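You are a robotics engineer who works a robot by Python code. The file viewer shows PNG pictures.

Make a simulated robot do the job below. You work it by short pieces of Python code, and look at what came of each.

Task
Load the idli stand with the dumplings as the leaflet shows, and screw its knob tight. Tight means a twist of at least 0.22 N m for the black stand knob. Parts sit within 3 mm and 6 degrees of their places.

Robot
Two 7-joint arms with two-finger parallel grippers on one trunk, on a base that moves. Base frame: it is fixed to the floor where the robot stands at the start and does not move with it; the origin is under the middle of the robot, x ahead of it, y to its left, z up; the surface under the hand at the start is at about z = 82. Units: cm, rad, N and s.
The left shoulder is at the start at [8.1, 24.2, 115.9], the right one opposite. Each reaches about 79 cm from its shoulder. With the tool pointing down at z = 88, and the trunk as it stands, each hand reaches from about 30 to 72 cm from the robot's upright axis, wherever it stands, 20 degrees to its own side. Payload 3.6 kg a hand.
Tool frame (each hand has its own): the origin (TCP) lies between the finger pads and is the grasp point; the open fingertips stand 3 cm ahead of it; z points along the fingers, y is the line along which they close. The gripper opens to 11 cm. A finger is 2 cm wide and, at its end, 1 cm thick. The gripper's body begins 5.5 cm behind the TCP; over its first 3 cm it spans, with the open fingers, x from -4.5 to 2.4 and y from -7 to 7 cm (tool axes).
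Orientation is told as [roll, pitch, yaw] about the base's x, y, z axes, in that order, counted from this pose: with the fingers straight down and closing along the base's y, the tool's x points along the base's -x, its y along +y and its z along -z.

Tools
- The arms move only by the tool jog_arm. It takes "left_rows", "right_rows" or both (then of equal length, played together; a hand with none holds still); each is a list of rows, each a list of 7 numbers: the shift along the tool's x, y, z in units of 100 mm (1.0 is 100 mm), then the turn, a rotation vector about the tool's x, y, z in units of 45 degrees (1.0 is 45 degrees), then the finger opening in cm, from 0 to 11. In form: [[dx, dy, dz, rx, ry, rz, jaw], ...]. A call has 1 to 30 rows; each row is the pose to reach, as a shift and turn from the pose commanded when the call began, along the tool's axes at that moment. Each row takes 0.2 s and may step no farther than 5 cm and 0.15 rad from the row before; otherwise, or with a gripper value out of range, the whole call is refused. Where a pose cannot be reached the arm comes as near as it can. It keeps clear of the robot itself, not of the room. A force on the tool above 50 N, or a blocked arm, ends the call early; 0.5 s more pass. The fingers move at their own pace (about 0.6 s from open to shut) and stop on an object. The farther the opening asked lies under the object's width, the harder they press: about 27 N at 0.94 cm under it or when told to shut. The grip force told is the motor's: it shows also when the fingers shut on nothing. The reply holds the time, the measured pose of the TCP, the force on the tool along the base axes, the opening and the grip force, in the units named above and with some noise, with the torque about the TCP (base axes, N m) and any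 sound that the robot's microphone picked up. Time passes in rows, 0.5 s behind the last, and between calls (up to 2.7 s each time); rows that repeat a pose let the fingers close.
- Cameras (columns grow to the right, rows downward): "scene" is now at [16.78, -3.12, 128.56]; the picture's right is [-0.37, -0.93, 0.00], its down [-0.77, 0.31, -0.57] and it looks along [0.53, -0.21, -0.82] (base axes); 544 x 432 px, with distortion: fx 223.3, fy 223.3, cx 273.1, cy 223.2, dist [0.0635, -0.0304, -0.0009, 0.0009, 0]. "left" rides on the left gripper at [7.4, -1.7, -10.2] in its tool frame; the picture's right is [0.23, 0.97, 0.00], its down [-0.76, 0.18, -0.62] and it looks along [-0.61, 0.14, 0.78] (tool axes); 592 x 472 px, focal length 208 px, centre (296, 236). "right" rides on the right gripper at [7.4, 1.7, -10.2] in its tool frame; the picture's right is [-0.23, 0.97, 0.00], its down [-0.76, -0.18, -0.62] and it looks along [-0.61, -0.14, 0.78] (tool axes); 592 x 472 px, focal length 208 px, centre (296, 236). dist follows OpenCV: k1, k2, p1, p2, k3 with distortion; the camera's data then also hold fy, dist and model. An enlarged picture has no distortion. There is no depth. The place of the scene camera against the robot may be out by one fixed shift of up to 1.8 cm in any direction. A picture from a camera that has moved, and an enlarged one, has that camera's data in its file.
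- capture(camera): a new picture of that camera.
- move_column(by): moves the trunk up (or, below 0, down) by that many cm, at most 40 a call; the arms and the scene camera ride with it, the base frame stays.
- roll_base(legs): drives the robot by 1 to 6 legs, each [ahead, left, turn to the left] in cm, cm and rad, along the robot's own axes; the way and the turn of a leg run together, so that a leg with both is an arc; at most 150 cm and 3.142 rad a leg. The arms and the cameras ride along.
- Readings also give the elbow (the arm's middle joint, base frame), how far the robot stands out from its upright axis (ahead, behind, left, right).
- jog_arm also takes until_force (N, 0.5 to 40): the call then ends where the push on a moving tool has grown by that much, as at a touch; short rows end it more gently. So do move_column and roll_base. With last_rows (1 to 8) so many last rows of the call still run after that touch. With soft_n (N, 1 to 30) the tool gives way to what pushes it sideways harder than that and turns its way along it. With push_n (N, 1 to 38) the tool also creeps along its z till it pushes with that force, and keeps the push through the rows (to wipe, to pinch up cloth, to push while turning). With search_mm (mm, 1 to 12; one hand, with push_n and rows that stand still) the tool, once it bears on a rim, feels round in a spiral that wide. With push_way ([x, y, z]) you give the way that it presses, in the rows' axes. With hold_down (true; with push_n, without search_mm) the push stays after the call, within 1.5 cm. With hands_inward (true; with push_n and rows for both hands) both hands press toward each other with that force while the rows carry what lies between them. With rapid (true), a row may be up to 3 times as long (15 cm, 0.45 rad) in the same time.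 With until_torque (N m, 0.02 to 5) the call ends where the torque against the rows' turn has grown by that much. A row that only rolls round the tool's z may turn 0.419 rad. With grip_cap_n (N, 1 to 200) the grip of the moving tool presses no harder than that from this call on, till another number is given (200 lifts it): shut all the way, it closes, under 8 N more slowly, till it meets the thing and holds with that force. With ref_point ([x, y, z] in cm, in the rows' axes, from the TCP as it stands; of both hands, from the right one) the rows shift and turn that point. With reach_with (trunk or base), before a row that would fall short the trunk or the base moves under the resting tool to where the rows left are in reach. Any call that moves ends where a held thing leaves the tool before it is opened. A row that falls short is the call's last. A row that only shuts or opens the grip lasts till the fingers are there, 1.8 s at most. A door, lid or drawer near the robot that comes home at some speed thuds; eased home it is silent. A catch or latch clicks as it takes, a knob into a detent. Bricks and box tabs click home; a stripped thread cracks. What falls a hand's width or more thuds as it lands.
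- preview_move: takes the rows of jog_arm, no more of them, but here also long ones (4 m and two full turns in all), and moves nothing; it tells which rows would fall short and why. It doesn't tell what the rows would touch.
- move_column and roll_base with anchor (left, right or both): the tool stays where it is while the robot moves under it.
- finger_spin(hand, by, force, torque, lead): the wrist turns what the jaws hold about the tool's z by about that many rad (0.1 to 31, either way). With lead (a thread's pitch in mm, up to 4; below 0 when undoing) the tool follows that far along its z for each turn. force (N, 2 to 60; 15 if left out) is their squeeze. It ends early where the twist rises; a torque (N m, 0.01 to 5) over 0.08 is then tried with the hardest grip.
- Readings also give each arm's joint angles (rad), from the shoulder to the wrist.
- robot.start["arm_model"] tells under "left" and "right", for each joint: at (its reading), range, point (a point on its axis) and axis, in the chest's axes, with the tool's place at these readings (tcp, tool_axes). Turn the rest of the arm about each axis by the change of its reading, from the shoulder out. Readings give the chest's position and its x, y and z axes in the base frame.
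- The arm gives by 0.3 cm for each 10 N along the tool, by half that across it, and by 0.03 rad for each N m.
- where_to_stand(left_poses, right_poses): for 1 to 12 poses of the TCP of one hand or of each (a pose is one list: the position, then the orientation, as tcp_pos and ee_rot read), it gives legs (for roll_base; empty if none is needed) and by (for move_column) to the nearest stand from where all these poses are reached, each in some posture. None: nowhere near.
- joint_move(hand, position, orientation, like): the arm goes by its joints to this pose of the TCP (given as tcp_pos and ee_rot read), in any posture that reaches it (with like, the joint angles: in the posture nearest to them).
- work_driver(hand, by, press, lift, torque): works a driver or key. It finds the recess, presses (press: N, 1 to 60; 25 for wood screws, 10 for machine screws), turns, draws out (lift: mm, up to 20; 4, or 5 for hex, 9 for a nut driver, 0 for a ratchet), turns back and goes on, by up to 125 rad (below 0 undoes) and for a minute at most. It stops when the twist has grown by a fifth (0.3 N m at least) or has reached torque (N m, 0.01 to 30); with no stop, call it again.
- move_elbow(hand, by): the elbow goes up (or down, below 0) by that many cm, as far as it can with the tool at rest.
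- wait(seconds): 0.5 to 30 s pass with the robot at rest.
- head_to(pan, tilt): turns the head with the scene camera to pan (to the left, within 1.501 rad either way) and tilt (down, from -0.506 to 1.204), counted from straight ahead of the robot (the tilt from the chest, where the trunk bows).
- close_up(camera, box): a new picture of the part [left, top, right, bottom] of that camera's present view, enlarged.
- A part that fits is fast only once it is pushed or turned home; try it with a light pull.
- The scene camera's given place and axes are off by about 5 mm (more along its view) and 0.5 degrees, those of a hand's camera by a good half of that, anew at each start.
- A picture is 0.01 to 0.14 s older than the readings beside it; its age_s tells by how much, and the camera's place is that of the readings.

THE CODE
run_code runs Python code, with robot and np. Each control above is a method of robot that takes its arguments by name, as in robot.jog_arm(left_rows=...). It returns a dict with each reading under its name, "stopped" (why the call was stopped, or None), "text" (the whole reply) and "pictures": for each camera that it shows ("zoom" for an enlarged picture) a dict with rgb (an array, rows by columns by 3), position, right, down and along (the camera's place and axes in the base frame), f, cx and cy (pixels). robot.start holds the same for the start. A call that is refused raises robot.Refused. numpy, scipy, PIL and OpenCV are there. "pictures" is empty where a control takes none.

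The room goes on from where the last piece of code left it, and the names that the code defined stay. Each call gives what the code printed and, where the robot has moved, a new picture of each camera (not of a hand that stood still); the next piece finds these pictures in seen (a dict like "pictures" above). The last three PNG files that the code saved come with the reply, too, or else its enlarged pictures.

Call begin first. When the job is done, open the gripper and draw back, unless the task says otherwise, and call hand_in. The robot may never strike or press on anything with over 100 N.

Request:
begin()

```text
The code runs in /workdir/runs/start0.
time_s: 0.0
left_tcp_pos: [50.01, 7.39, 117.05]
left_ee_rot: [-0.002, -0.001, 0.001]
left_wrist_force: [0.5, 0.2, -0.3]
left_torque: [-0.01, -0.01, 0.01]
left_grip_width: 11.0
left_grip_force: 0.1
left_joint angles: [2.25, 0.33, -1.656, 1.417, 2.772, -2.136, 1.843]
left_elbow: [35.01, 31.42, 130.11]
right_tcp_pos: [40.25, -25.23, 116.01]
right_ee_rot: [0.0, 0.0, 0.001]
right_wrist_force: [0.3, 0.2, 0.1]
right_torque: [0.04, -0.02, 0.0]
right_grip_width: 11.0
right_grip_force: 0.1
right_joint angles: [2.29, 0.976, -1.58, 2.0, -1.953, 2.325, -2.911]
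right_elbow: [24.92, -48.62, 126.04]
trunk travel left (down, up): [-27.5, 48.8]
robot x, y, heading: [-0.0, -0.18, -0.001]
stands out: [55.5, 27.0, 38.1, 54.8]
chest position: [6.14, 0.06, 116.21]
chest axes: [[0.9852, 0.0, -0.1713], [0.0, 1.0, 0.0001], [0.1713, -0.0001, 0.9852]]
head pan, tilt: [-0.38, 0.969]
at 0 s; pictures: scene, right, left
```

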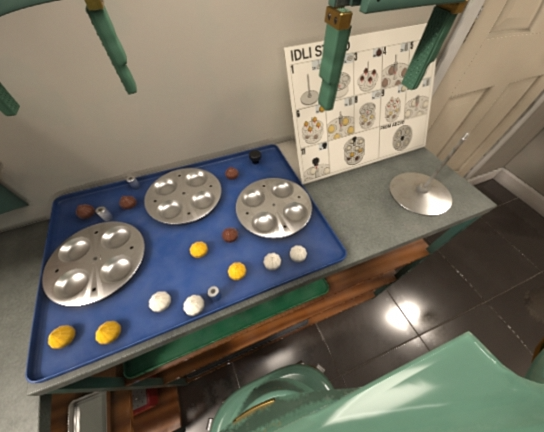

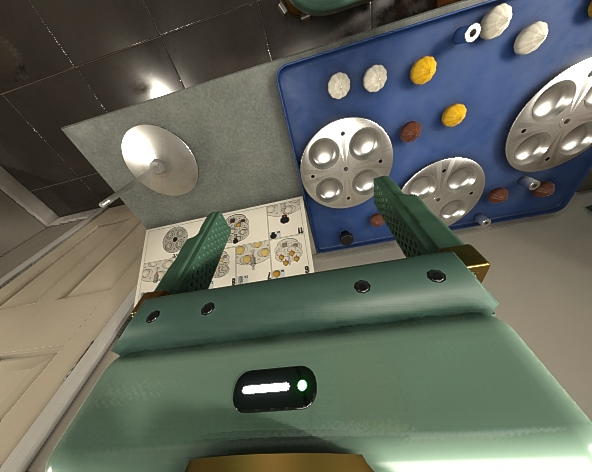

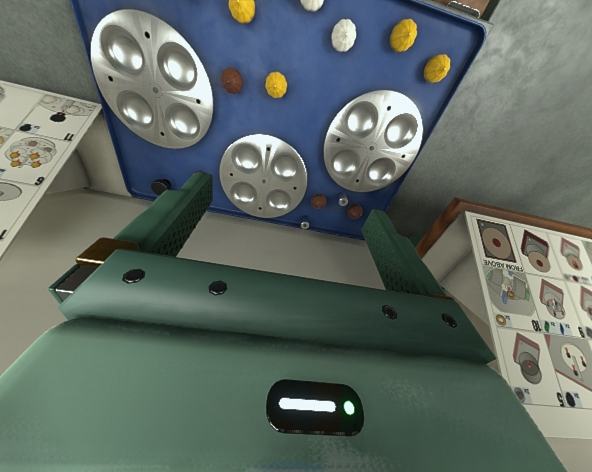

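```python
from PIL import Image
import json
def save(p,name,s=1):
    im=Image.fromarray(np.asarray(p['rgb']).astype(np.uint8))
    if s!=1: im=im.resize((int(im.width*s),int(im.height*s)),Image.LANCZOS)
    im.save(name)
r=robot.close_up(camera='scene',box=[275,20,445,190])
p=r['pictures']['zoom']; print(p['rgb'].shape, {k:v for k,v in p.items() if k!='rgb'})
save(p,'a.png')
print(robot.start.keys())
print(robot.start['arm_model'])
print({k:v for k,v in robot.start['pictures']['scene'].items() if k!='rgb'})
```

```text
(435, 544, 3) {'position': array([ 16.78,  -3.12, 128.56]), 'right': array([-3.711e-01, -9.286e-01,  1.000e-04]), 'down': array([-0.7657,  0.306 , -0.5657]), 'along': array([ 0.5253, -0.21  , -0.8246]), 'f': 591.0, 'cx': 48.5, 'cy': 520.4, 'age_s': 0.028}
dict_keys(['stopped', 'text', 'time_s', 'left_tcp_pos', 'left_ee_rot', 'left_wrist_force', 'left_torque', 'left_grip_width', 'left_grip_force', 'left_joint angles', 'left_elbow', 'right_tcp_pos', 'right_ee_rot', 'right_wrist_force', 'right_torque', 'right_grip_width', 'right_grip_force', 'right_joint angles', 'right_elbow', 'trunk travel left (down, up)', 'robot x, y, heading', 'stands out', 'chest position', 'chest axes', 'head pan, tilt', 'pictures', 'arm_model'])
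{'left': {'at': [2.24955, 0.32899, -1.65579, 1.41808, 2.77193, -2.13593, 1.84237], 'range': [[-1.15192, 2.96706], [-0.40143, 2.56563], [-2.56563, 2.56563], [0.03491, 2.51327], [-2.86234, 2.86234], [-2.86234, 2.86234], [-3.00197, 3.00197]], 'point': [[1.93, 17.38, 0.02], [1.93, 24.18, 0.02], [8.82, 27.21, 5.58], [25.79, 31.52, 18.96], [31.58, 24.73, 22.69], [39.65, 7.44, 27.1], [40.59, 7.44, 21.68]], 'axis': [[0.0, -1.0, 0.0001], [-0.6282, 0.0001, 0.778], [-0.7363, -0.3232, -0.5945], [0.6046, 0.0802, -0.7924], [-0.4123, 0.8828, -0.2252], [-0.9076, 0.232, 0.3499], [-0.1713, -0.0002, 0.9852]], 'slides': [False, False, False, False, False, False, False], 'tcp': [42.91, 7.45, 8.38], 'tool_axes': [[-0.9852, -0.0004, -0.1713], [-0.0004, 1.0, 0.0001], [0.1713, 0.0002, -0.9852]]}, 'right': {'at': [2.28987, 0.97529, -1.57987, 2.00067, -1.95267, 2.32478, -2.91069], 'range': [[-1.15192, 2.96706], [-0.40143, 2.56563], [-2.56563, 2.56563], [0.03491, 2.51327], [-2.86234, 2.86234], [-2.86234, 2.86234], [-3.00197, 3.00197]], 'point': [[1.93, -17.36, 0.02], [1.93, -24.16, 0.02], [5.88, -31.91, 3.48], [16.92, -48.35, 13.13], [22.45, -41.98, 17.86], [30.2, -25.24, 24.43], [31.14, -25.24, 19.01]], 'axis': [[0.0, -1.0, 0.0001], [0.6592, -0.0001, -0.752], [0.4218, -0.8278, 0.3699], [-0.6535, 0.0052, 0.7569], [0.3955, 0.8549, 0.3356], [-0.1099, 0.8427, -0.527], [0.1713, -0.0002, -0.9852]], 'slides': [False, False, False, False, False, False, False], 'tcp': [33.45, -25.25, 5.71], 'tool_axes': [[-0.9852, -0.0003, -0.1713], [-0.0002, 1.0, -0.0003], [0.1713, -0.0002, -0.9852]]}}
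{'position': array([ 16.78,  -3.12, 128.56]), 'right': array([-3.711e-01, -9.286e-01,  1.000e-04]), 'down': array([-0.7657,  0.306 , -0.5657]), 'along': array([ 0.5253, -0.21  , -0.8246]), 'f': 223.3, 'cx': 273.1, 'cy': 223.2, 'fy': 223.3, 'dist': array([ 0.0635, -0.0304, -0.0009,  0.0009,  0.    ]), 'model': 'radial', 'age_s': 0.028}
at 0 s; pictures: a.png
```

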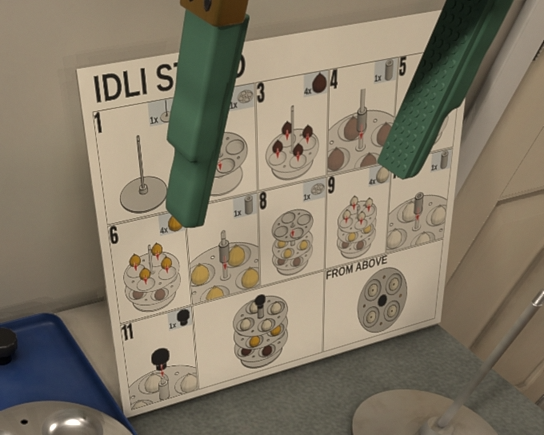

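```python
from scipy.spatial.transform import Rotation as Rot
import cv2
R0=np.diag([-1.,1.,-1.])
S={'last':robot.start}
def Rof(rpy): return Rot.from_euler('xyz',rpy).as_matrix()@R0
def rpyof(R): return Rot.from_matrix(R@R0.T).as_euler('xyz')
def upd(r):
    if 'left_tcp_pos' in r: S['last']=r
    return r
def pose(h):
    r=S['last']; return np.array(r[h+'_tcp_pos'],float),Rof(r[h+'_ee_rot'])
JAW={'left':11.,'right':11.}
def brief(r,h=None):
    for hh in ([h] if h else ['left','right']):
        print(hh,'t',r['time_s'],'pos',r[hh+'_tcp_pos'],'rot',r[hh+'_ee_rot'],'F',r[hh+'_wrist_force'],'T',r[hh+'_torque'],'w',r[hh+'_grip_width'],'gf',r[hh+'_grip_force'],'stop',r['stopped'])
def rows_to(h,p,R=None,jaw=None,step=3.0,astep=0.12,hold=0,p0=None,Rs=None):
    pp,RR=pose(h)
    if p0 is not None: pp=p0
    if Rs is not None: RR=Rs
    if R is None: R=RR
    if jaw is None: jaw=JAW[h]
    d=RR.T@(np.array(p,float)-pp)
    rv=Rot.from_matrix(RR.T@R).as_rotvec()
    n=int(max(1,np.ceil(np.linalg.norm(d)/step),np.ceil(np.linalg.norm(rv)/astep)))
    rows=[list(d/10*(i+1)/n)+list(rv/(np.pi/4)*(i+1)/n)+[jaw] for i in range(n)]
    rows+= [rows[-1]]*hold
    return [[float(x) for x in r] for r in rows]
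def go(h,p,R=None,jaw=None,step=3.0,astep=0.12,hold=0,quiet=False,**kw):
    if jaw is not None: JAW[h]=jaw
    for k in range(4):
        rows=rows_to(h,p,R,jaw,step,astep,hold)
        r=upd(robot.jog_arm(**{h+'_rows':rows[:30]},**kw))
        if len(rows)<=30 or r['stopped']: break
    if not quiet: brief(r,h)
    return r
r=go('right',[30,-38,122])
print(r['text'])
r=robot.close_up(camera='scene',box=[275,20,445,190]); save(r['pictures']['zoom'],'a.png',2)
```

```text
right t 1.4 pos [36.22, -30.2, 118.43] rot [0.002, 0.0, 0.003] F [-0.1, 0.0, 0.3] T [0.03, 0.0, -0.02] w 11.0 gf 0.1 stop None
time_s: 1.4
left_tcp_pos: [50.02, 7.39, 117.06]
left_ee_rot: [-0.002, 0.001, 0.001]
left_wrist_force: [-0.1, 0.2, 0.3]
left_torque: [0.03, -0.01, 0.02]
left_grip_width: 11.0
left_grip_force: 0.0
left_joint angles: [2.251, 0.328, -1.656, 1.415, 2.775, -2.138, 1.843]
left_elbow: [35.01, 31.42, 130.11]
right_tcp_pos: [36.22, -30.2, 118.43]
right_ee_rot: [0.002, 0.0, 0.003]
right_wrist_force: [-0.1, 0.0, 0.3]
right_torque: [0.03, 0.0, -0.02]
right_grip_width: 11.0
right_grip_force: 0.1
right_joint angles: [2.965, 1.051, -2.258, 2.061, -1.639, 2.122, -3.018]
right_elbow: [16.04, -50.18, 131.66]
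right hand out of reach, approached as far as the arm can: row 3 (row 3: joint 1, 7 at its end (1 is at the shoulder); short by 2.0 cm and 0.0 rad)
right joints allow a turn about the tool's z of: [6.109, 0.0]
trunk travel left (down, up): [-27.5, 48.8]
robot x, y, heading: [-0.0, -0.18, -0.001]
stands out: [55.5, 27.0, 38.1, 57.7]
chest position: [6.2, 0.07, 116.11]
chest axes: [[0.9851, -0.0001, -0.1718], [0.0001, 1.0, 0.0], [0.1718, 0.0, 0.9851]]
head pan, tilt: [-0.38, 0.969]
at 1 s; pictures: scene, right, a.png
```

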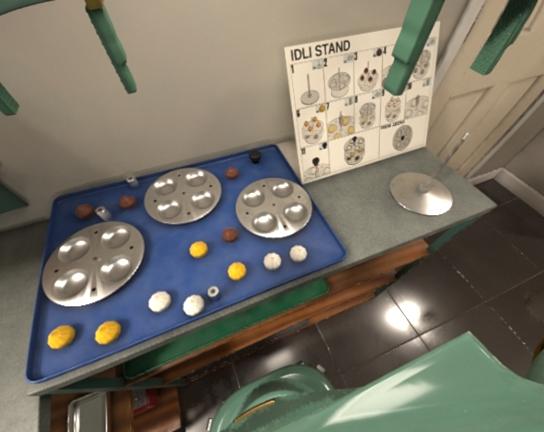

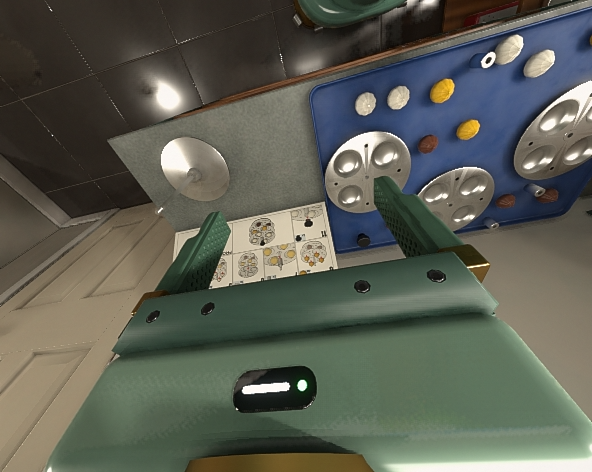

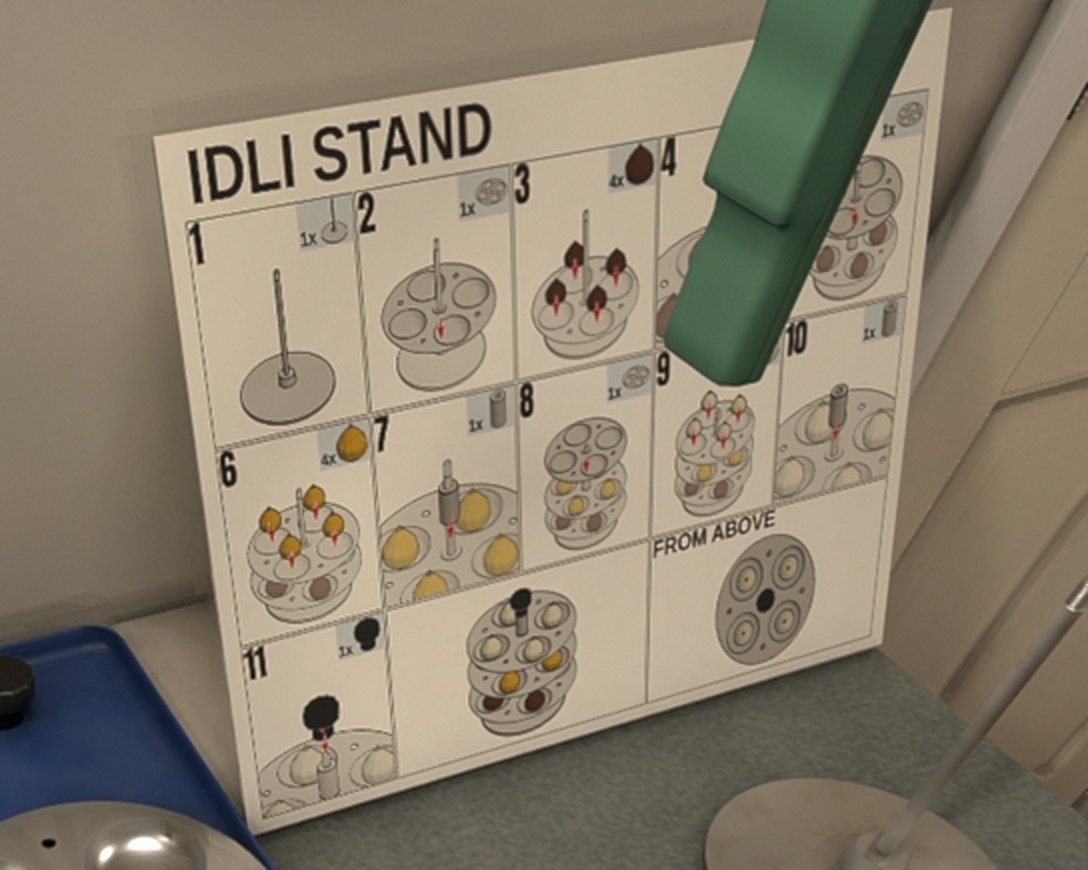

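```python
def zoom(cam,box,name=None,s=2):
    r=robot.close_up(camera=cam,box=[float(b) for b in box]); p=r['pictures']['zoom']
    if name: save(p,name,s)
    return p
zoom('scene',[295,50,385,115],'a.png'); zoom('scene',[295,95,385,180],'b.png'); zoom('scene',[350,85,440,170],'c.png')
```

```text
at 1 s; pictures: a.png, b.png, c.png
```

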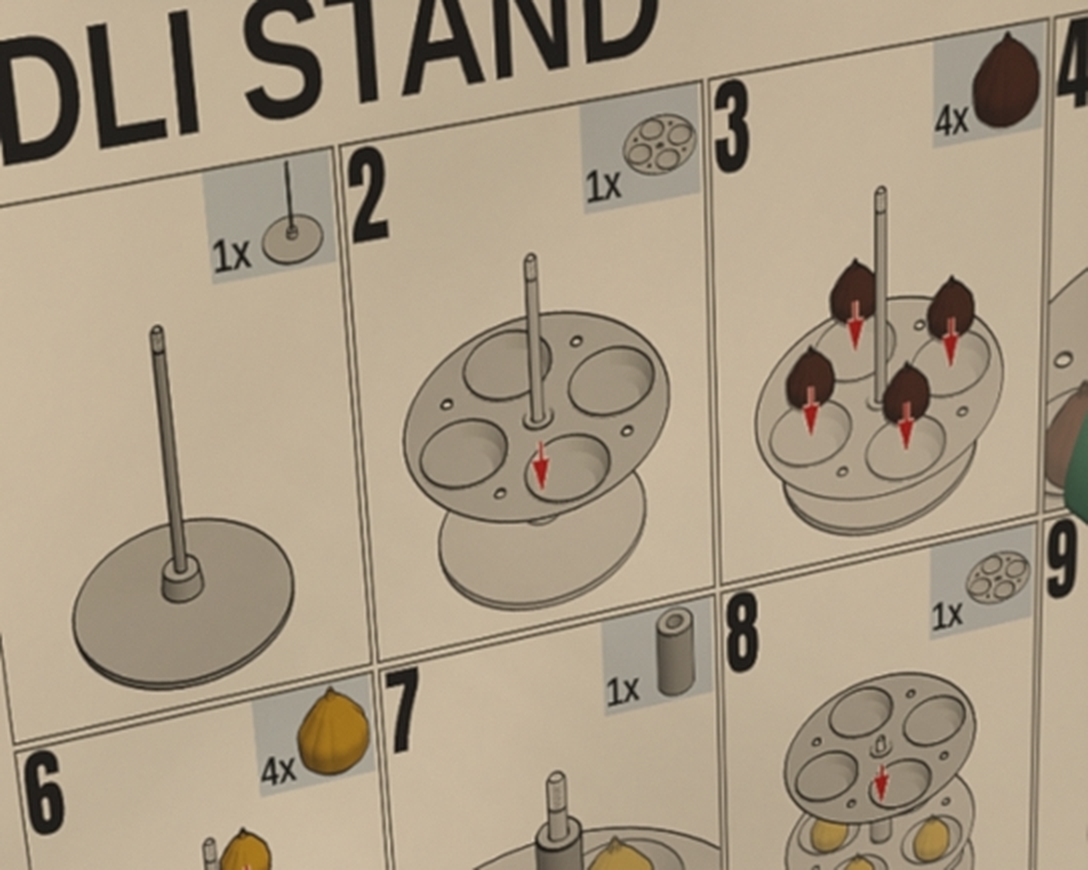

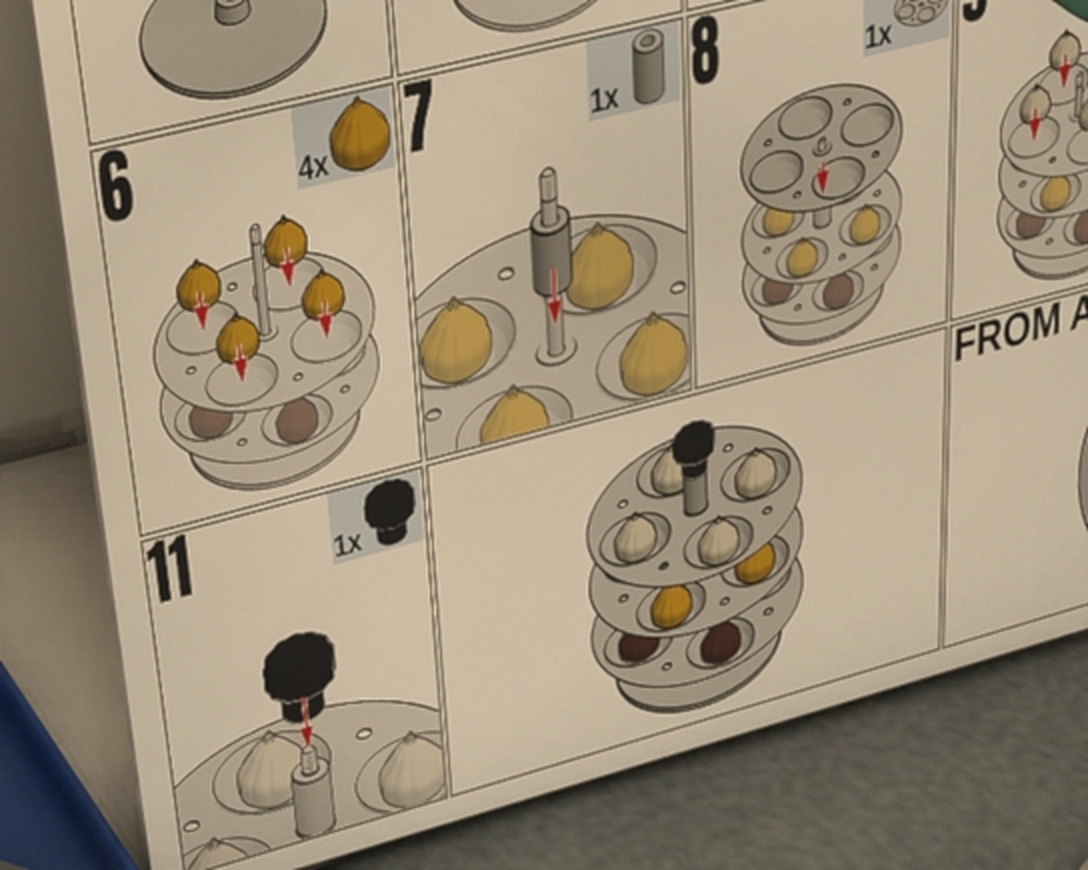

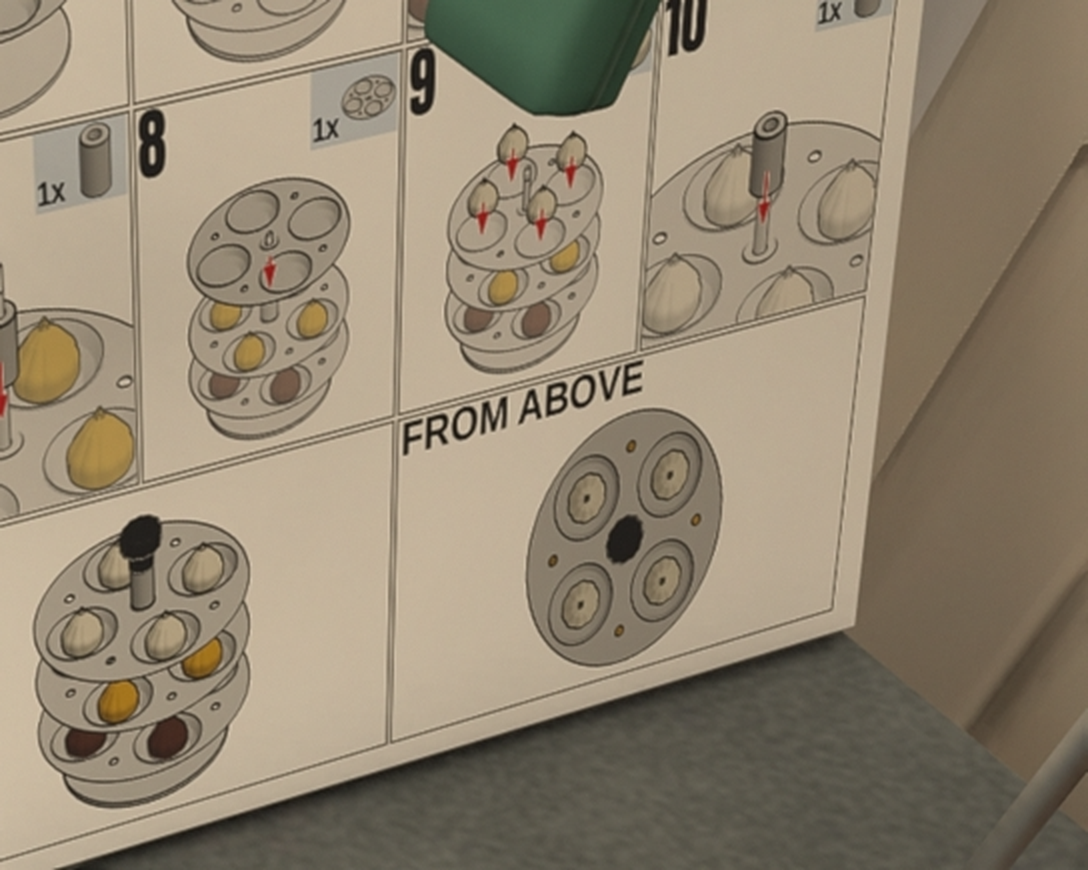

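```python
zoom('scene',[20,160,200,320],'a.png'); zoom('scene',[150,135,340,315],'b.png'); zoom('scene',[375,120,495,225],'c.png')
```

```text
at 1 s; pictures: a.png, b.png, c.png
```

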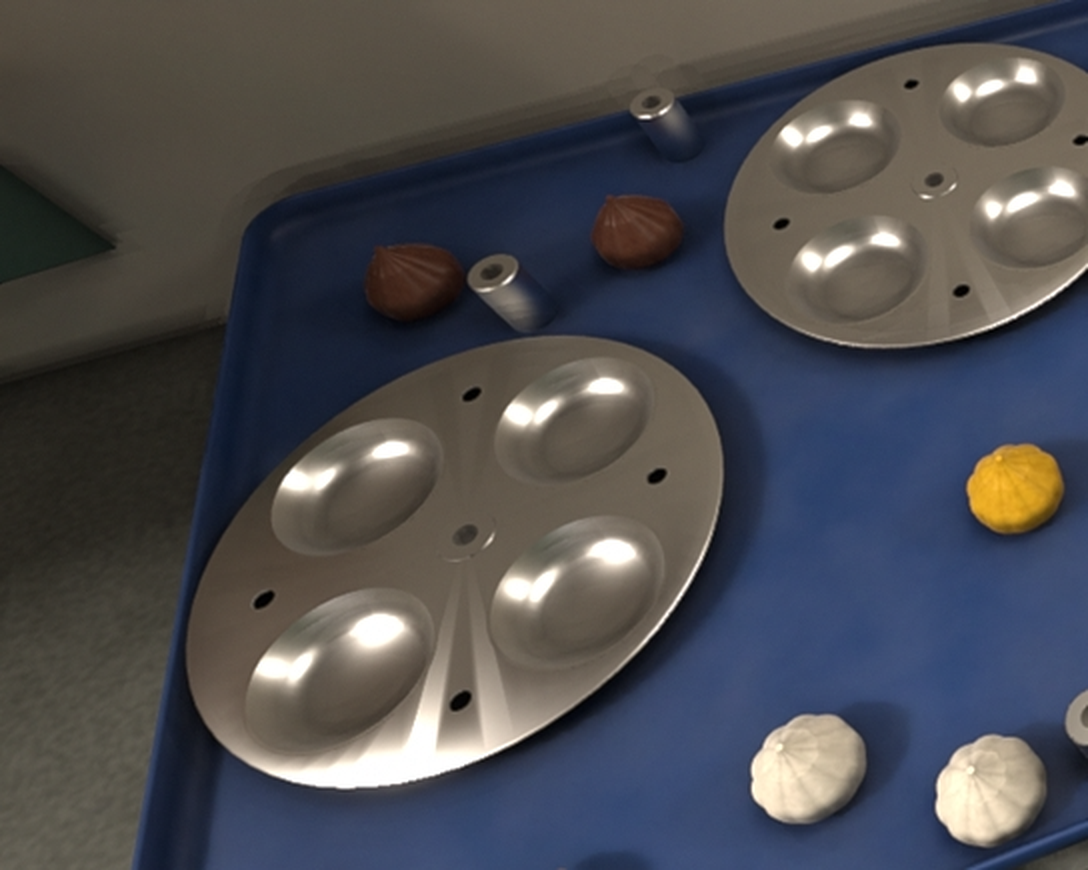

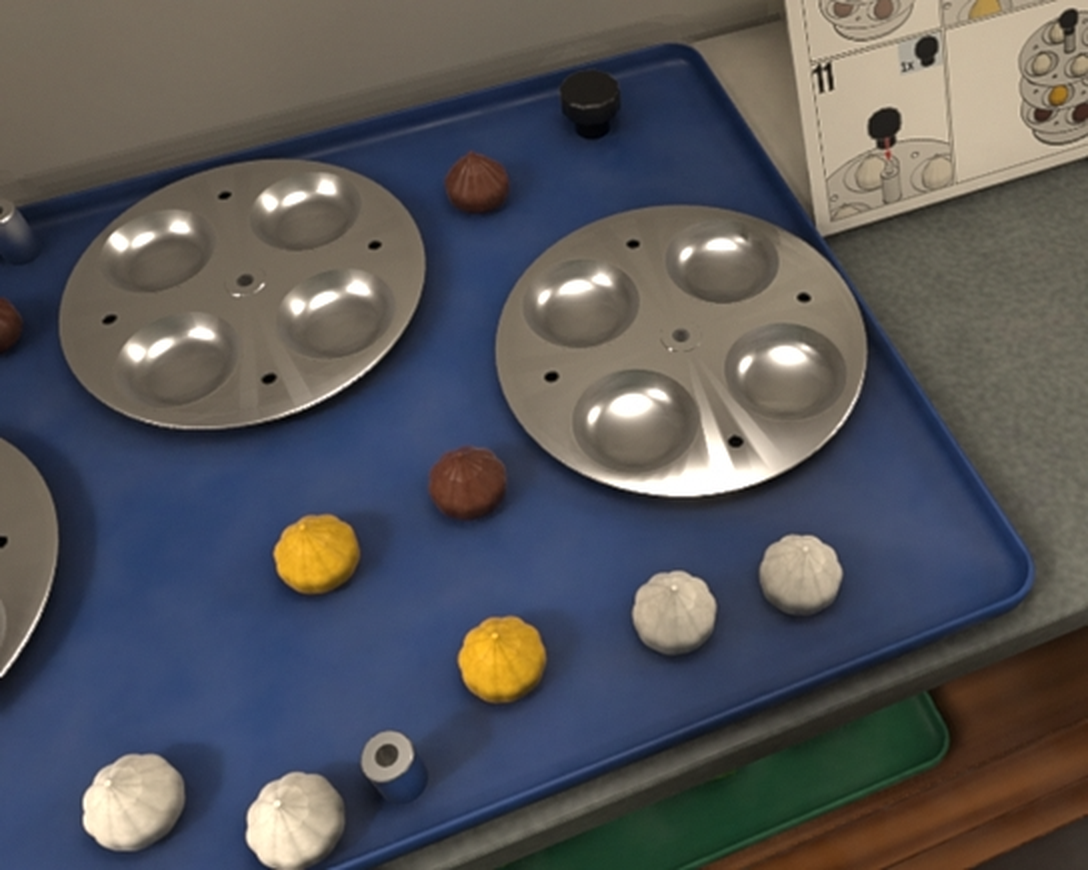

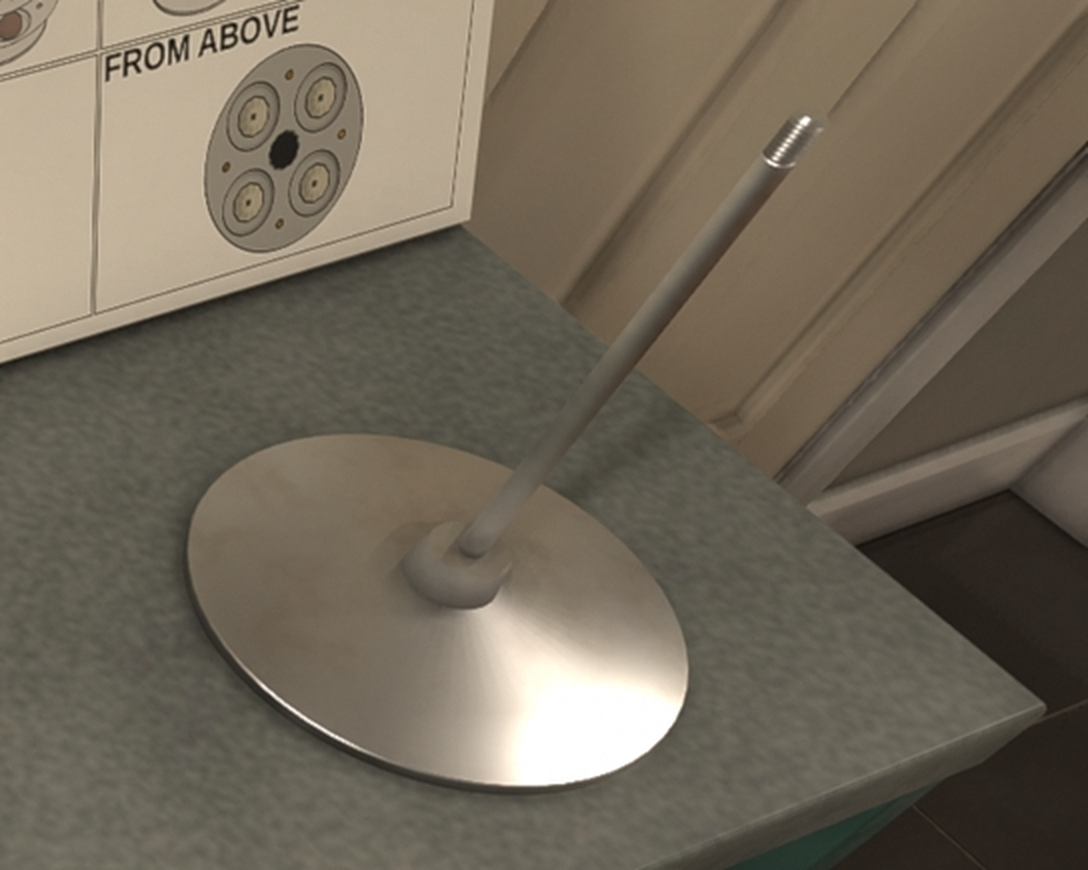

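```python
def ray(p,u,v):
    f=p['f']; x=(u-p['cx'])/f; y=(v-p['cy'])/p.get('fy',f)
    if 'dist' in p and p['dist'] is not None:
        K=np.array([[f,0,p['cx']],[0,p.get('fy',f),p['cy']],[0,0,1.]])
        x,y=cv2.undistortPoints(np.array([[[u,v]]],float),K,np.array(p['dist'],float))[0,0]
    d=np.array(p['along'])+x*np.array(p['right'])+y*np.array(p['down'])
    return np.array(p['position'],float),d/np.linalg.norm(d)
def onz(p,u,v,z):
    o,d=ray(p,u,v); return o+d*(z-o[2])/d[2]
def proj(p,X):
    X=np.array(X,float)-np.array(p['position']); z=X@np.array(p['along']); x=X@np.array(p['right'])/z; y=X@np.array(p['down'])/z
    if 'dist' in p and p['dist'] is not None:
        k1,k2,p1,p2,k3=p['dist']; r2=x*x+y*y; s=1+k1*r2+k2*r2*r2+k3*r2**3
        x,y=x*s+2*p1*x*y+p2*(r2+2*x*x), y*s+p1*(r2+2*y*y)+2*p2*x*y
    return np.stack([p['cx']+p['f']*x,p['cy']+p.get('fy',p['f'])*y],-1)
def tri(obs):
    A=np.zeros((3,3));b=np.zeros(3);rs=[ray(*o) for o in obs]
    for o,d in rs:
        M=np.eye(3)-np.outer(d,d);A+=M;b+=M@o
    X=np.linalg.solve(A,b)
    return X,[round(float(np.linalg.norm(np.cross(X-o,d))),2) for o,d in rs]
np.set_printoptions(precision=2,suppress=True)
P=robot.start['pictures']; sc,le,ri=P['scene'],P['left'],P['right']
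print('plateR',tri([(sc,274,207),(le,156,90),(ri,346,168)]))
print('plateM',tri([(sc,183,195),(le,263,181),(ri,442,195)]))
print('plateL',tri([(sc,96,258),(le,372,148)]))
print('rodtop',tri([(sc,469,133),(ri,101,205)]))
print('rodbase',tri([(sc,424,186),(ri,155,166)]))
print('knob',tri([(sc,255,155),(le,160,187),(ri,346,239)]))
for n,(u,v) in dict(b1=(85,211),b2=(127,202),b3=(232,173),b4=(230,234),y1=(62,336),y2=(108,332),y3=(199,249),y4=(237,270),w1=(160,301),w2=(194,304),w3=(272,261),w4=(298,253),s1=(132,181),s2=(103,213),s3=(213,292),tr1=(28,381),tr2=(345,258),tr3=(275,146),tr4=(55,197),tab=(497,207),tab2=(427,148),lf=(302,184)).items():
    print(n,onz(sc,u,v,84 if n[0] in 'byws' else 82.5))
print(onz(sc,236,208,84),onz(sc,312,205,84),onz(sc,145,197,84),onz(sc,221,193,84))
```

```text
plateR (array([ 50.58, -17.09,  83.25]), [0.37, 0.27, 0.2])
plateM (array([62.05,  3.48, 84.15]), [0.64, 0.71, 0.46])
plateL (array([50.6 , 23.39, 84.32]), [0.41, 0.41])
rodtop (array([ 40.89, -54.91, 100.17]), [0.49, 0.49])
rodbase (array([ 40.81, -54.54,  85.23]), [0.15, 0.15])
knob (array([ 68.69, -18.6 ,  85.2 ]), [0.47, 0.19, 0.31])
b1 [65.55 26.9  84.  ]
b2 [64.92 17.51 84.  ]
b3 [ 65.57 -10.03  84.  ]
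b4 [46.06 -3.97 84.  ]
y1 [36.59 28.93 84.  ]
y2 [34.27 21.48 84.  ]
y3 [44.81  3.46 84.  ]
y4 [36.87 -2.95 84.  ]
w1 [36.37 12.51 84.  ]
w2 [33.33  6.62 84.  ]
w3 [ 36.04 -10.56  84.  ]
w4 [ 35.69 -16.62  84.  ]
s1 [72.27 15.99 84.  ]
s2 [63.31 22.92 84.  ]
s3 [34.22  2.75 84.  ]
tr1 [31.66 34.86 82.5 ]
tr2 [ 31.34 -26.31  82.5 ]
tr3 [ 74.11 -26.69  82.5 ]
tr4 [75.12 35.37 82.5 ]
tab [ 29.63 -69.42  82.5 ]
tab2 [ 54.75 -70.28  82.5 ]
lf [ 55.59 -27.45  82.5 ]
[52.99 -7.47 84.  ] [ 46.71 -25.79  84.  ] [65.06 13.24 84.  ] [59.32 -5.23 84.  ]
at 1 s; pictures: none, as the robot has not moved
```

```python
def prev(h,p,R=None):
    rows=rows_to(h,p,R,step=4.5,astep=0.14)
    if len(rows)>30: rows=rows_to(h,p,R,step=15,astep=0.4)
    r=robot.preview_move(**{h+'_rows':rows}); print(r['text']); return r
r=upd(robot.roll_base(legs=[[-18,0,0]])); print(r['text'])
prev('left',[36,12,91],Rof([0,-1.2,0]))
print(Rof([0,-1.2,0]))
```

```text
time_s: 3.2
left_tcp_pos: [31.29, 7.83, 117.02]
left_ee_rot: [-0.002, -0.001, 0.011]
left_wrist_force: [0.0, -0.3, -0.2]
left_torque: [0.01, -0.01, 0.02]
left_grip_width: 11.0
left_grip_force: 0.0
left_joint angles: [2.251, 0.328, -1.656, 1.415, 2.775, -2.138, 1.843]
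left_elbow: [15.85, 31.51, 130.27]
right_tcp_pos: [17.71, -29.98, 118.64]
right_ee_rot: [0.002, -0.001, 0.012]
right_wrist_force: [0.4, 0.4, 0.3]
right_torque: [-0.03, 0.0, -0.02]
right_grip_width: 11.0
right_grip_force: 0.1
right_joint angles: [2.964, 1.051, -2.257, 2.061, -1.641, 2.122, -3.016]
right_elbow: [-2.16, -49.7, 131.72]
trunk travel left (down, up): [-27.4, 48.9]
robot x, y, heading: [-18.43, -0.29, 0.011]
stands out: [55.4, 30.4, 38.1, 57.7]
chest position: [-12.34, -0.04, 116.26]
chest axes: [[0.9852, 0.0094, -0.171], [-0.0096, 1.0, 0.0001], [0.171, 0.0015, 0.9853]]
head pan, tilt: [-0.38, 0.969]
every row is in reach
[[-0.36  0.    0.93]
 [ 0.    1.    0.  ]
 [-0.93  0.   -0.36]]
at 3 s; pictures: scene, right, left
```

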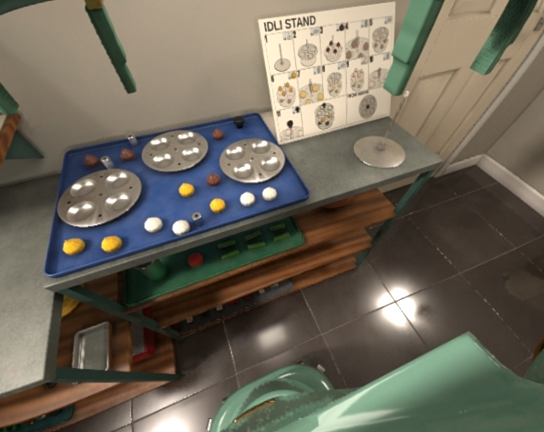

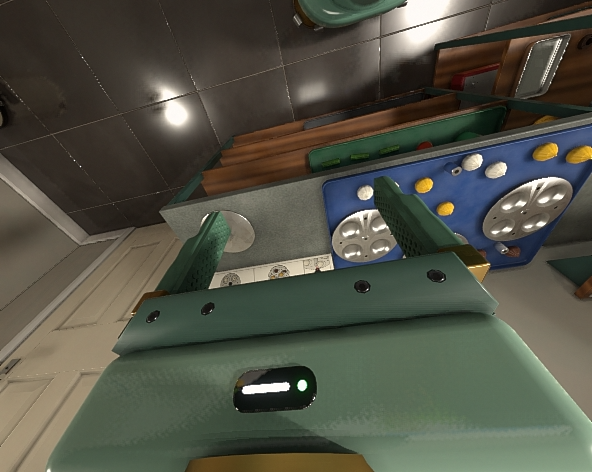

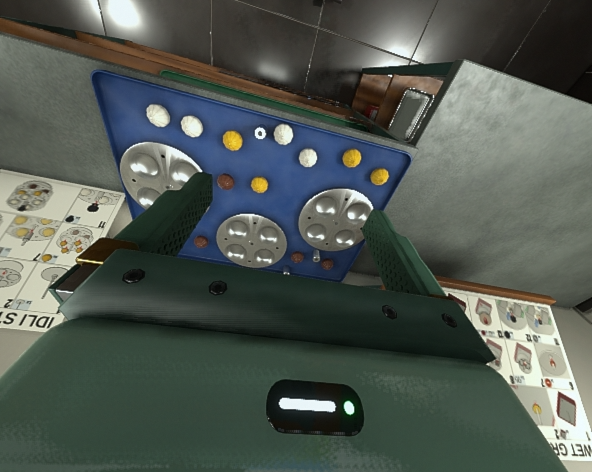

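```python
s=seen['scene']; print(onz(s,54,292,82),onz(s,47,385,82))
zoom('scene',[300,15,400,100],'c.png')
r=go('left',[29,14,103],Rof([0,-1.2,0]))
r=go('left',[29,14,90.5],Rof([0,-1.2,0]),until_force=10); print(r['text'])
```

```text
[28.24 33.13 82.  ] [11.14 32.24 82.  ]
left t 5.7 pos [28.78, 14.15, 103.31] rot [-0.005, -1.201, 0.0] F [0.9, 0.0, 0.3] T [0.03, 0.01, 0.01] w 11.0 gf 0.1 stop None
left t 11.5 pos [29.64, 13.82, 90.21] rot [0.001, -1.197, 0.006] F [0.2, -0.4, 0.4] T [0.04, 0.04, 0.01] w 11.0 gf 0.1 stop None
time_s: 11.5
left_tcp_pos: [29.64, 13.82, 90.21]
left_ee_rot: [0.001, -1.197, 0.006]
left_wrist_force: [0.2, -0.4, 0.4]
left_torque: [0.04, 0.04, 0.01]
left_grip_width: 11.0
left_grip_force: 0.1
left_joint angles: [1.459, 0.637, -2.018, 2.26, 0.483, -2.002, 2.58]
left_elbow: [14.52, 41.09, 107.01]
right_tcp_pos: [18.0, -29.92, 118.43]
right_ee_rot: [0.002, 0.0, 0.012]
right_wrist_force: [-0.8, 0.9, -0.4]
right_torque: [0.02, 0.02, -0.04]
right_grip_width: 11.0
right_grip_force: 0.1
right_joint angles: [2.962, 1.051, -2.257, 2.063, -1.641, 2.121, -3.016]
right_elbow: [-2.16, -49.7, 131.72]
left joints allow a turn about the tool's z of: [6.109, -2.269]
trunk travel left (down, up): [-27.4, 48.9]
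robot x, y, heading: [-18.39, -0.29, 0.013]
stands out: [51.4, 30.4, 47.8, 57.7]
chest position: [-12.39, -0.11, 116.24]
chest axes: [[0.9852, 0.0095, -0.1714], [-0.0096, 1.0, 0.0001], [0.1714, 0.0016, 0.9852]]
head pan, tilt: [-0.38, 0.969]
at 12 s; pictures: scene, left, c.png
```

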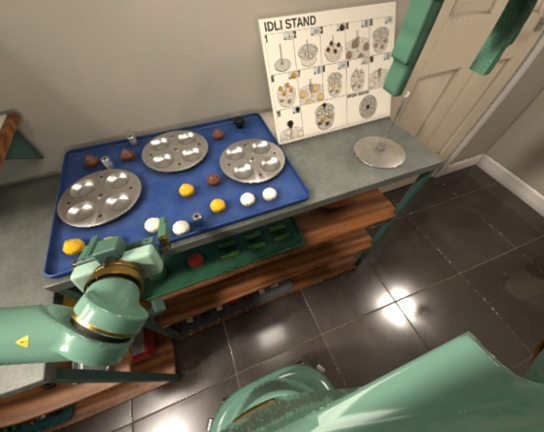

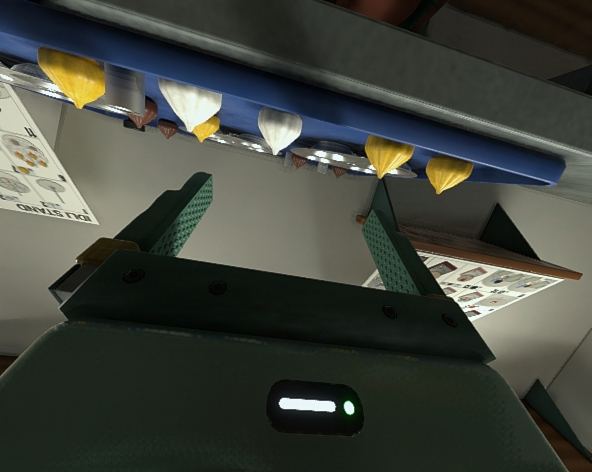

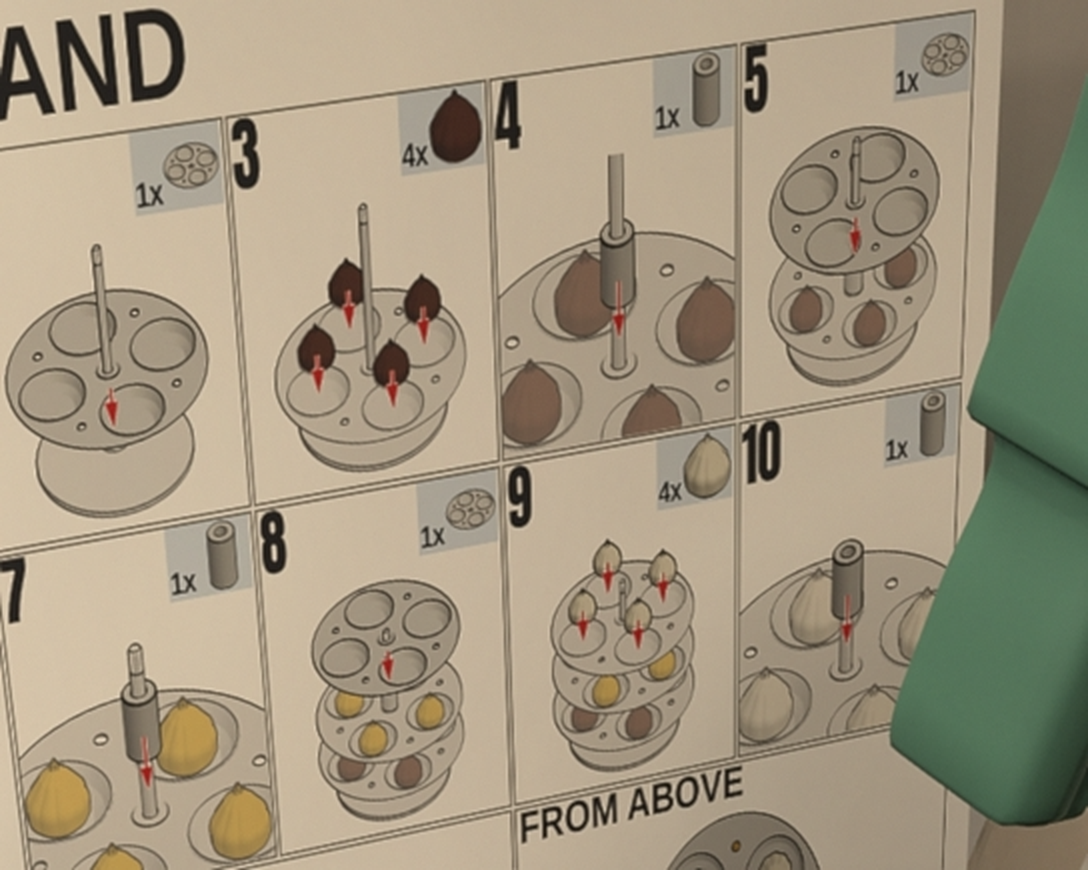

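```python
def look(cam,X,half,name=None,size=900,up=(0,0,1),base=None):
    """upright virtual view centred on X, half = half width in cm at X"""
    b=base if base is not None else robot.capture(camera=cam)['pictures'][cam]
    o=np.array(b['position']); X=np.array(X,float); a=X-o; D=np.linalg.norm(a); a/=D
    rt=np.cross(a,np.array(up,float)); rt/=np.linalg.norm(rt); dn=np.cross(a,rt)
    cs=np.array([proj(b,X+half*(i*rt+j*dn)) for i,j in [(-1,-.6),(1,-.6),(1,.6),(-1,.6),(0,-.8),(0,.8)]])
    H,W=b['rgb'].shape[:2]
    lo=np.clip(cs.min(0),0,[W-12,H-12]); hi=np.clip(cs.max(0),lo+10,[W-1,H-1])
    z=zoom(cam,[lo[0],lo[1],hi[0],hi[1]])
    w,h=size,int(size*.8); f=w/2/half*D
    v=dict(position=np.array(z['position']),along=a,right=rt,down=dn,f=f,cx=w/2,cy=h/2)
    uu,vv=np.meshgrid(np.arange(w),np.arange(h))
    pts=v['position']+a+((uu-w/2)/f)[...,None]*rt+((vv-h/2)/f)[...,None]*dn
    m=proj(z,pts).astype(np.float32)
    v['rgb']=cv2.remap(np.asarray(z['rgb']).astype(np.uint8),m[...,0],m[...,1],cv2.INTER_CUBIC)
    if name: save(v,name)
    return v
v1=look('left',[50.6,22,84],10,'a.png'); v2=look('left',[35,6,84],6,'b.png'); print(v1['position'])
v3=look('left',[50.6,-17,84],12,'c.png')
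```

```text
[17.27 12.1  87.03]
at 12 s; pictures: a.png, b.png, c.png
```

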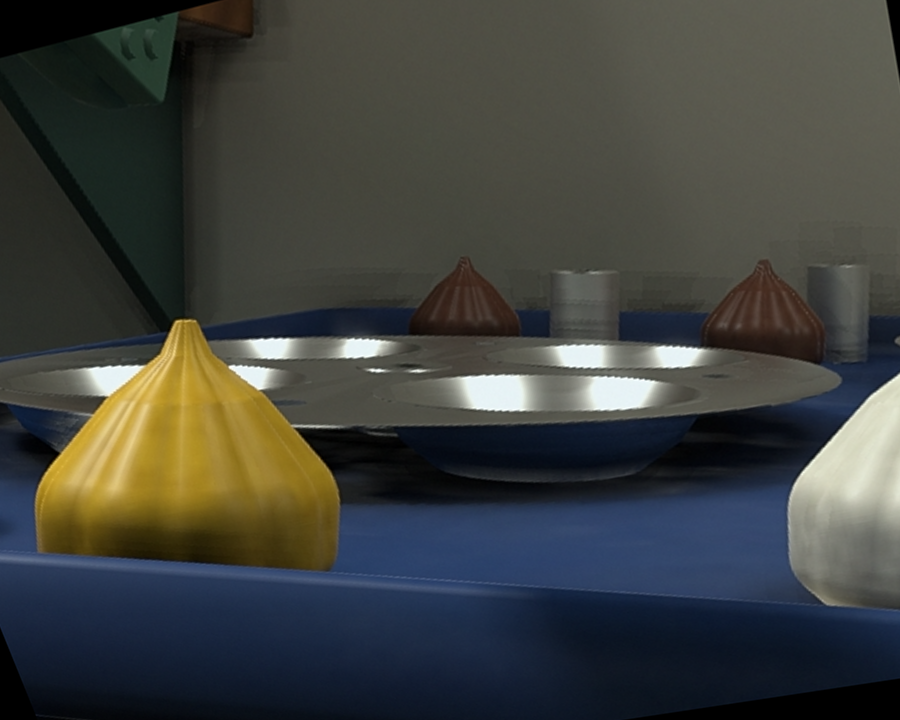

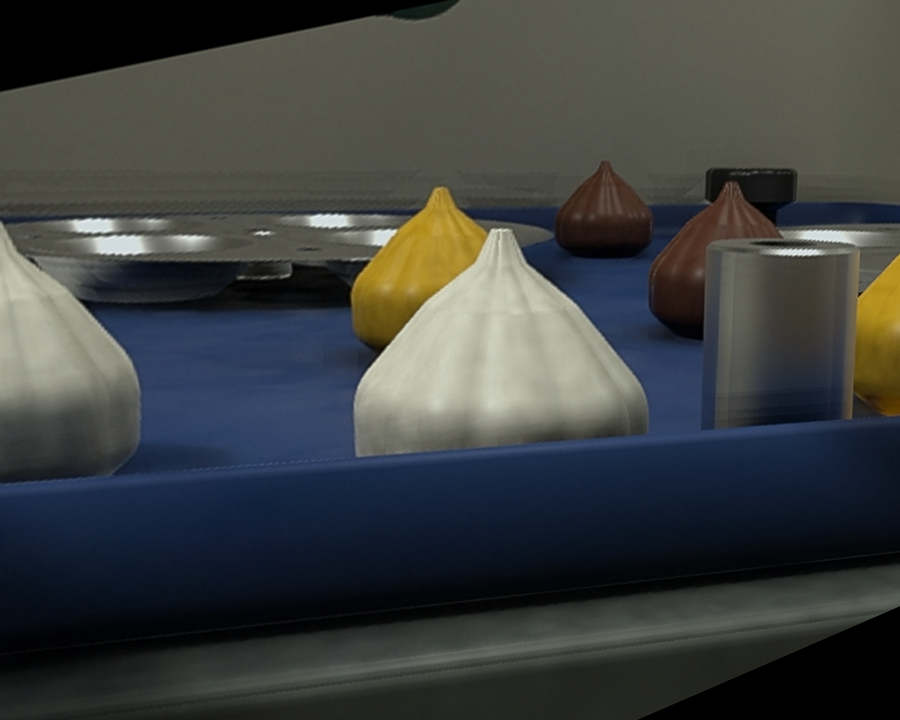

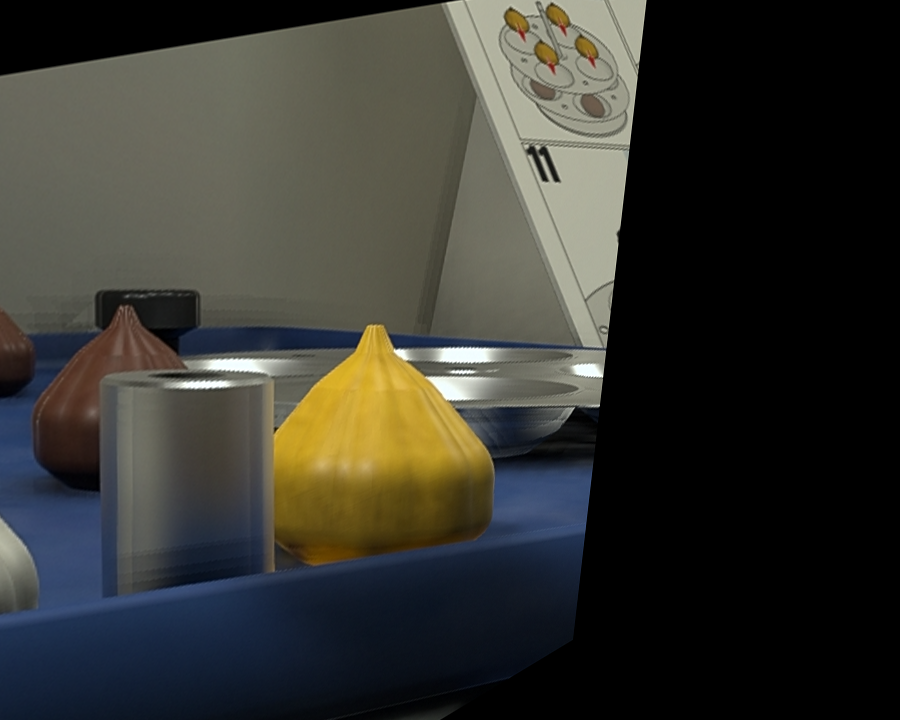

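```python
SIDE=[v1,v2,v3]
r=go('left',[27,14,108],Rof([0,-1.0,0]))
r=go('left',[27,14,108],Rof([0,0,0]))
r=upd(robot.head_to(pan=-1.2,tilt=0.7)); p=robot.capture(camera='scene')['pictures']['scene']; save(p,'a.png',2); pr=p
r=upd(robot.head_to(pan=0.6,tilt=0.6)); p=robot.capture(camera='scene')['pictures']['scene']; save(p,'b.png',2); pl=p
r=upd(robot.head_to(pan=0,tilt=0.8))
```

```text
left t 12.9 pos [27.83, 14.13, 102.5] rot [0.016, -1.061, -0.014] F [0.3, -0.4, -0.3] T [-0.01, 0.0, 0.01] w 11.0 gf 0.1 stop None
left t 15.2 pos [26.9, 13.91, 107.96] rot [-0.006, -0.002, 0.001] F [-0.5, 0.7, -0.3] T [0.01, -0.01, 0.03] w 11.0 gf 0.0 stop None
at 20 s; pictures: scene, left, a.png, b.png
```

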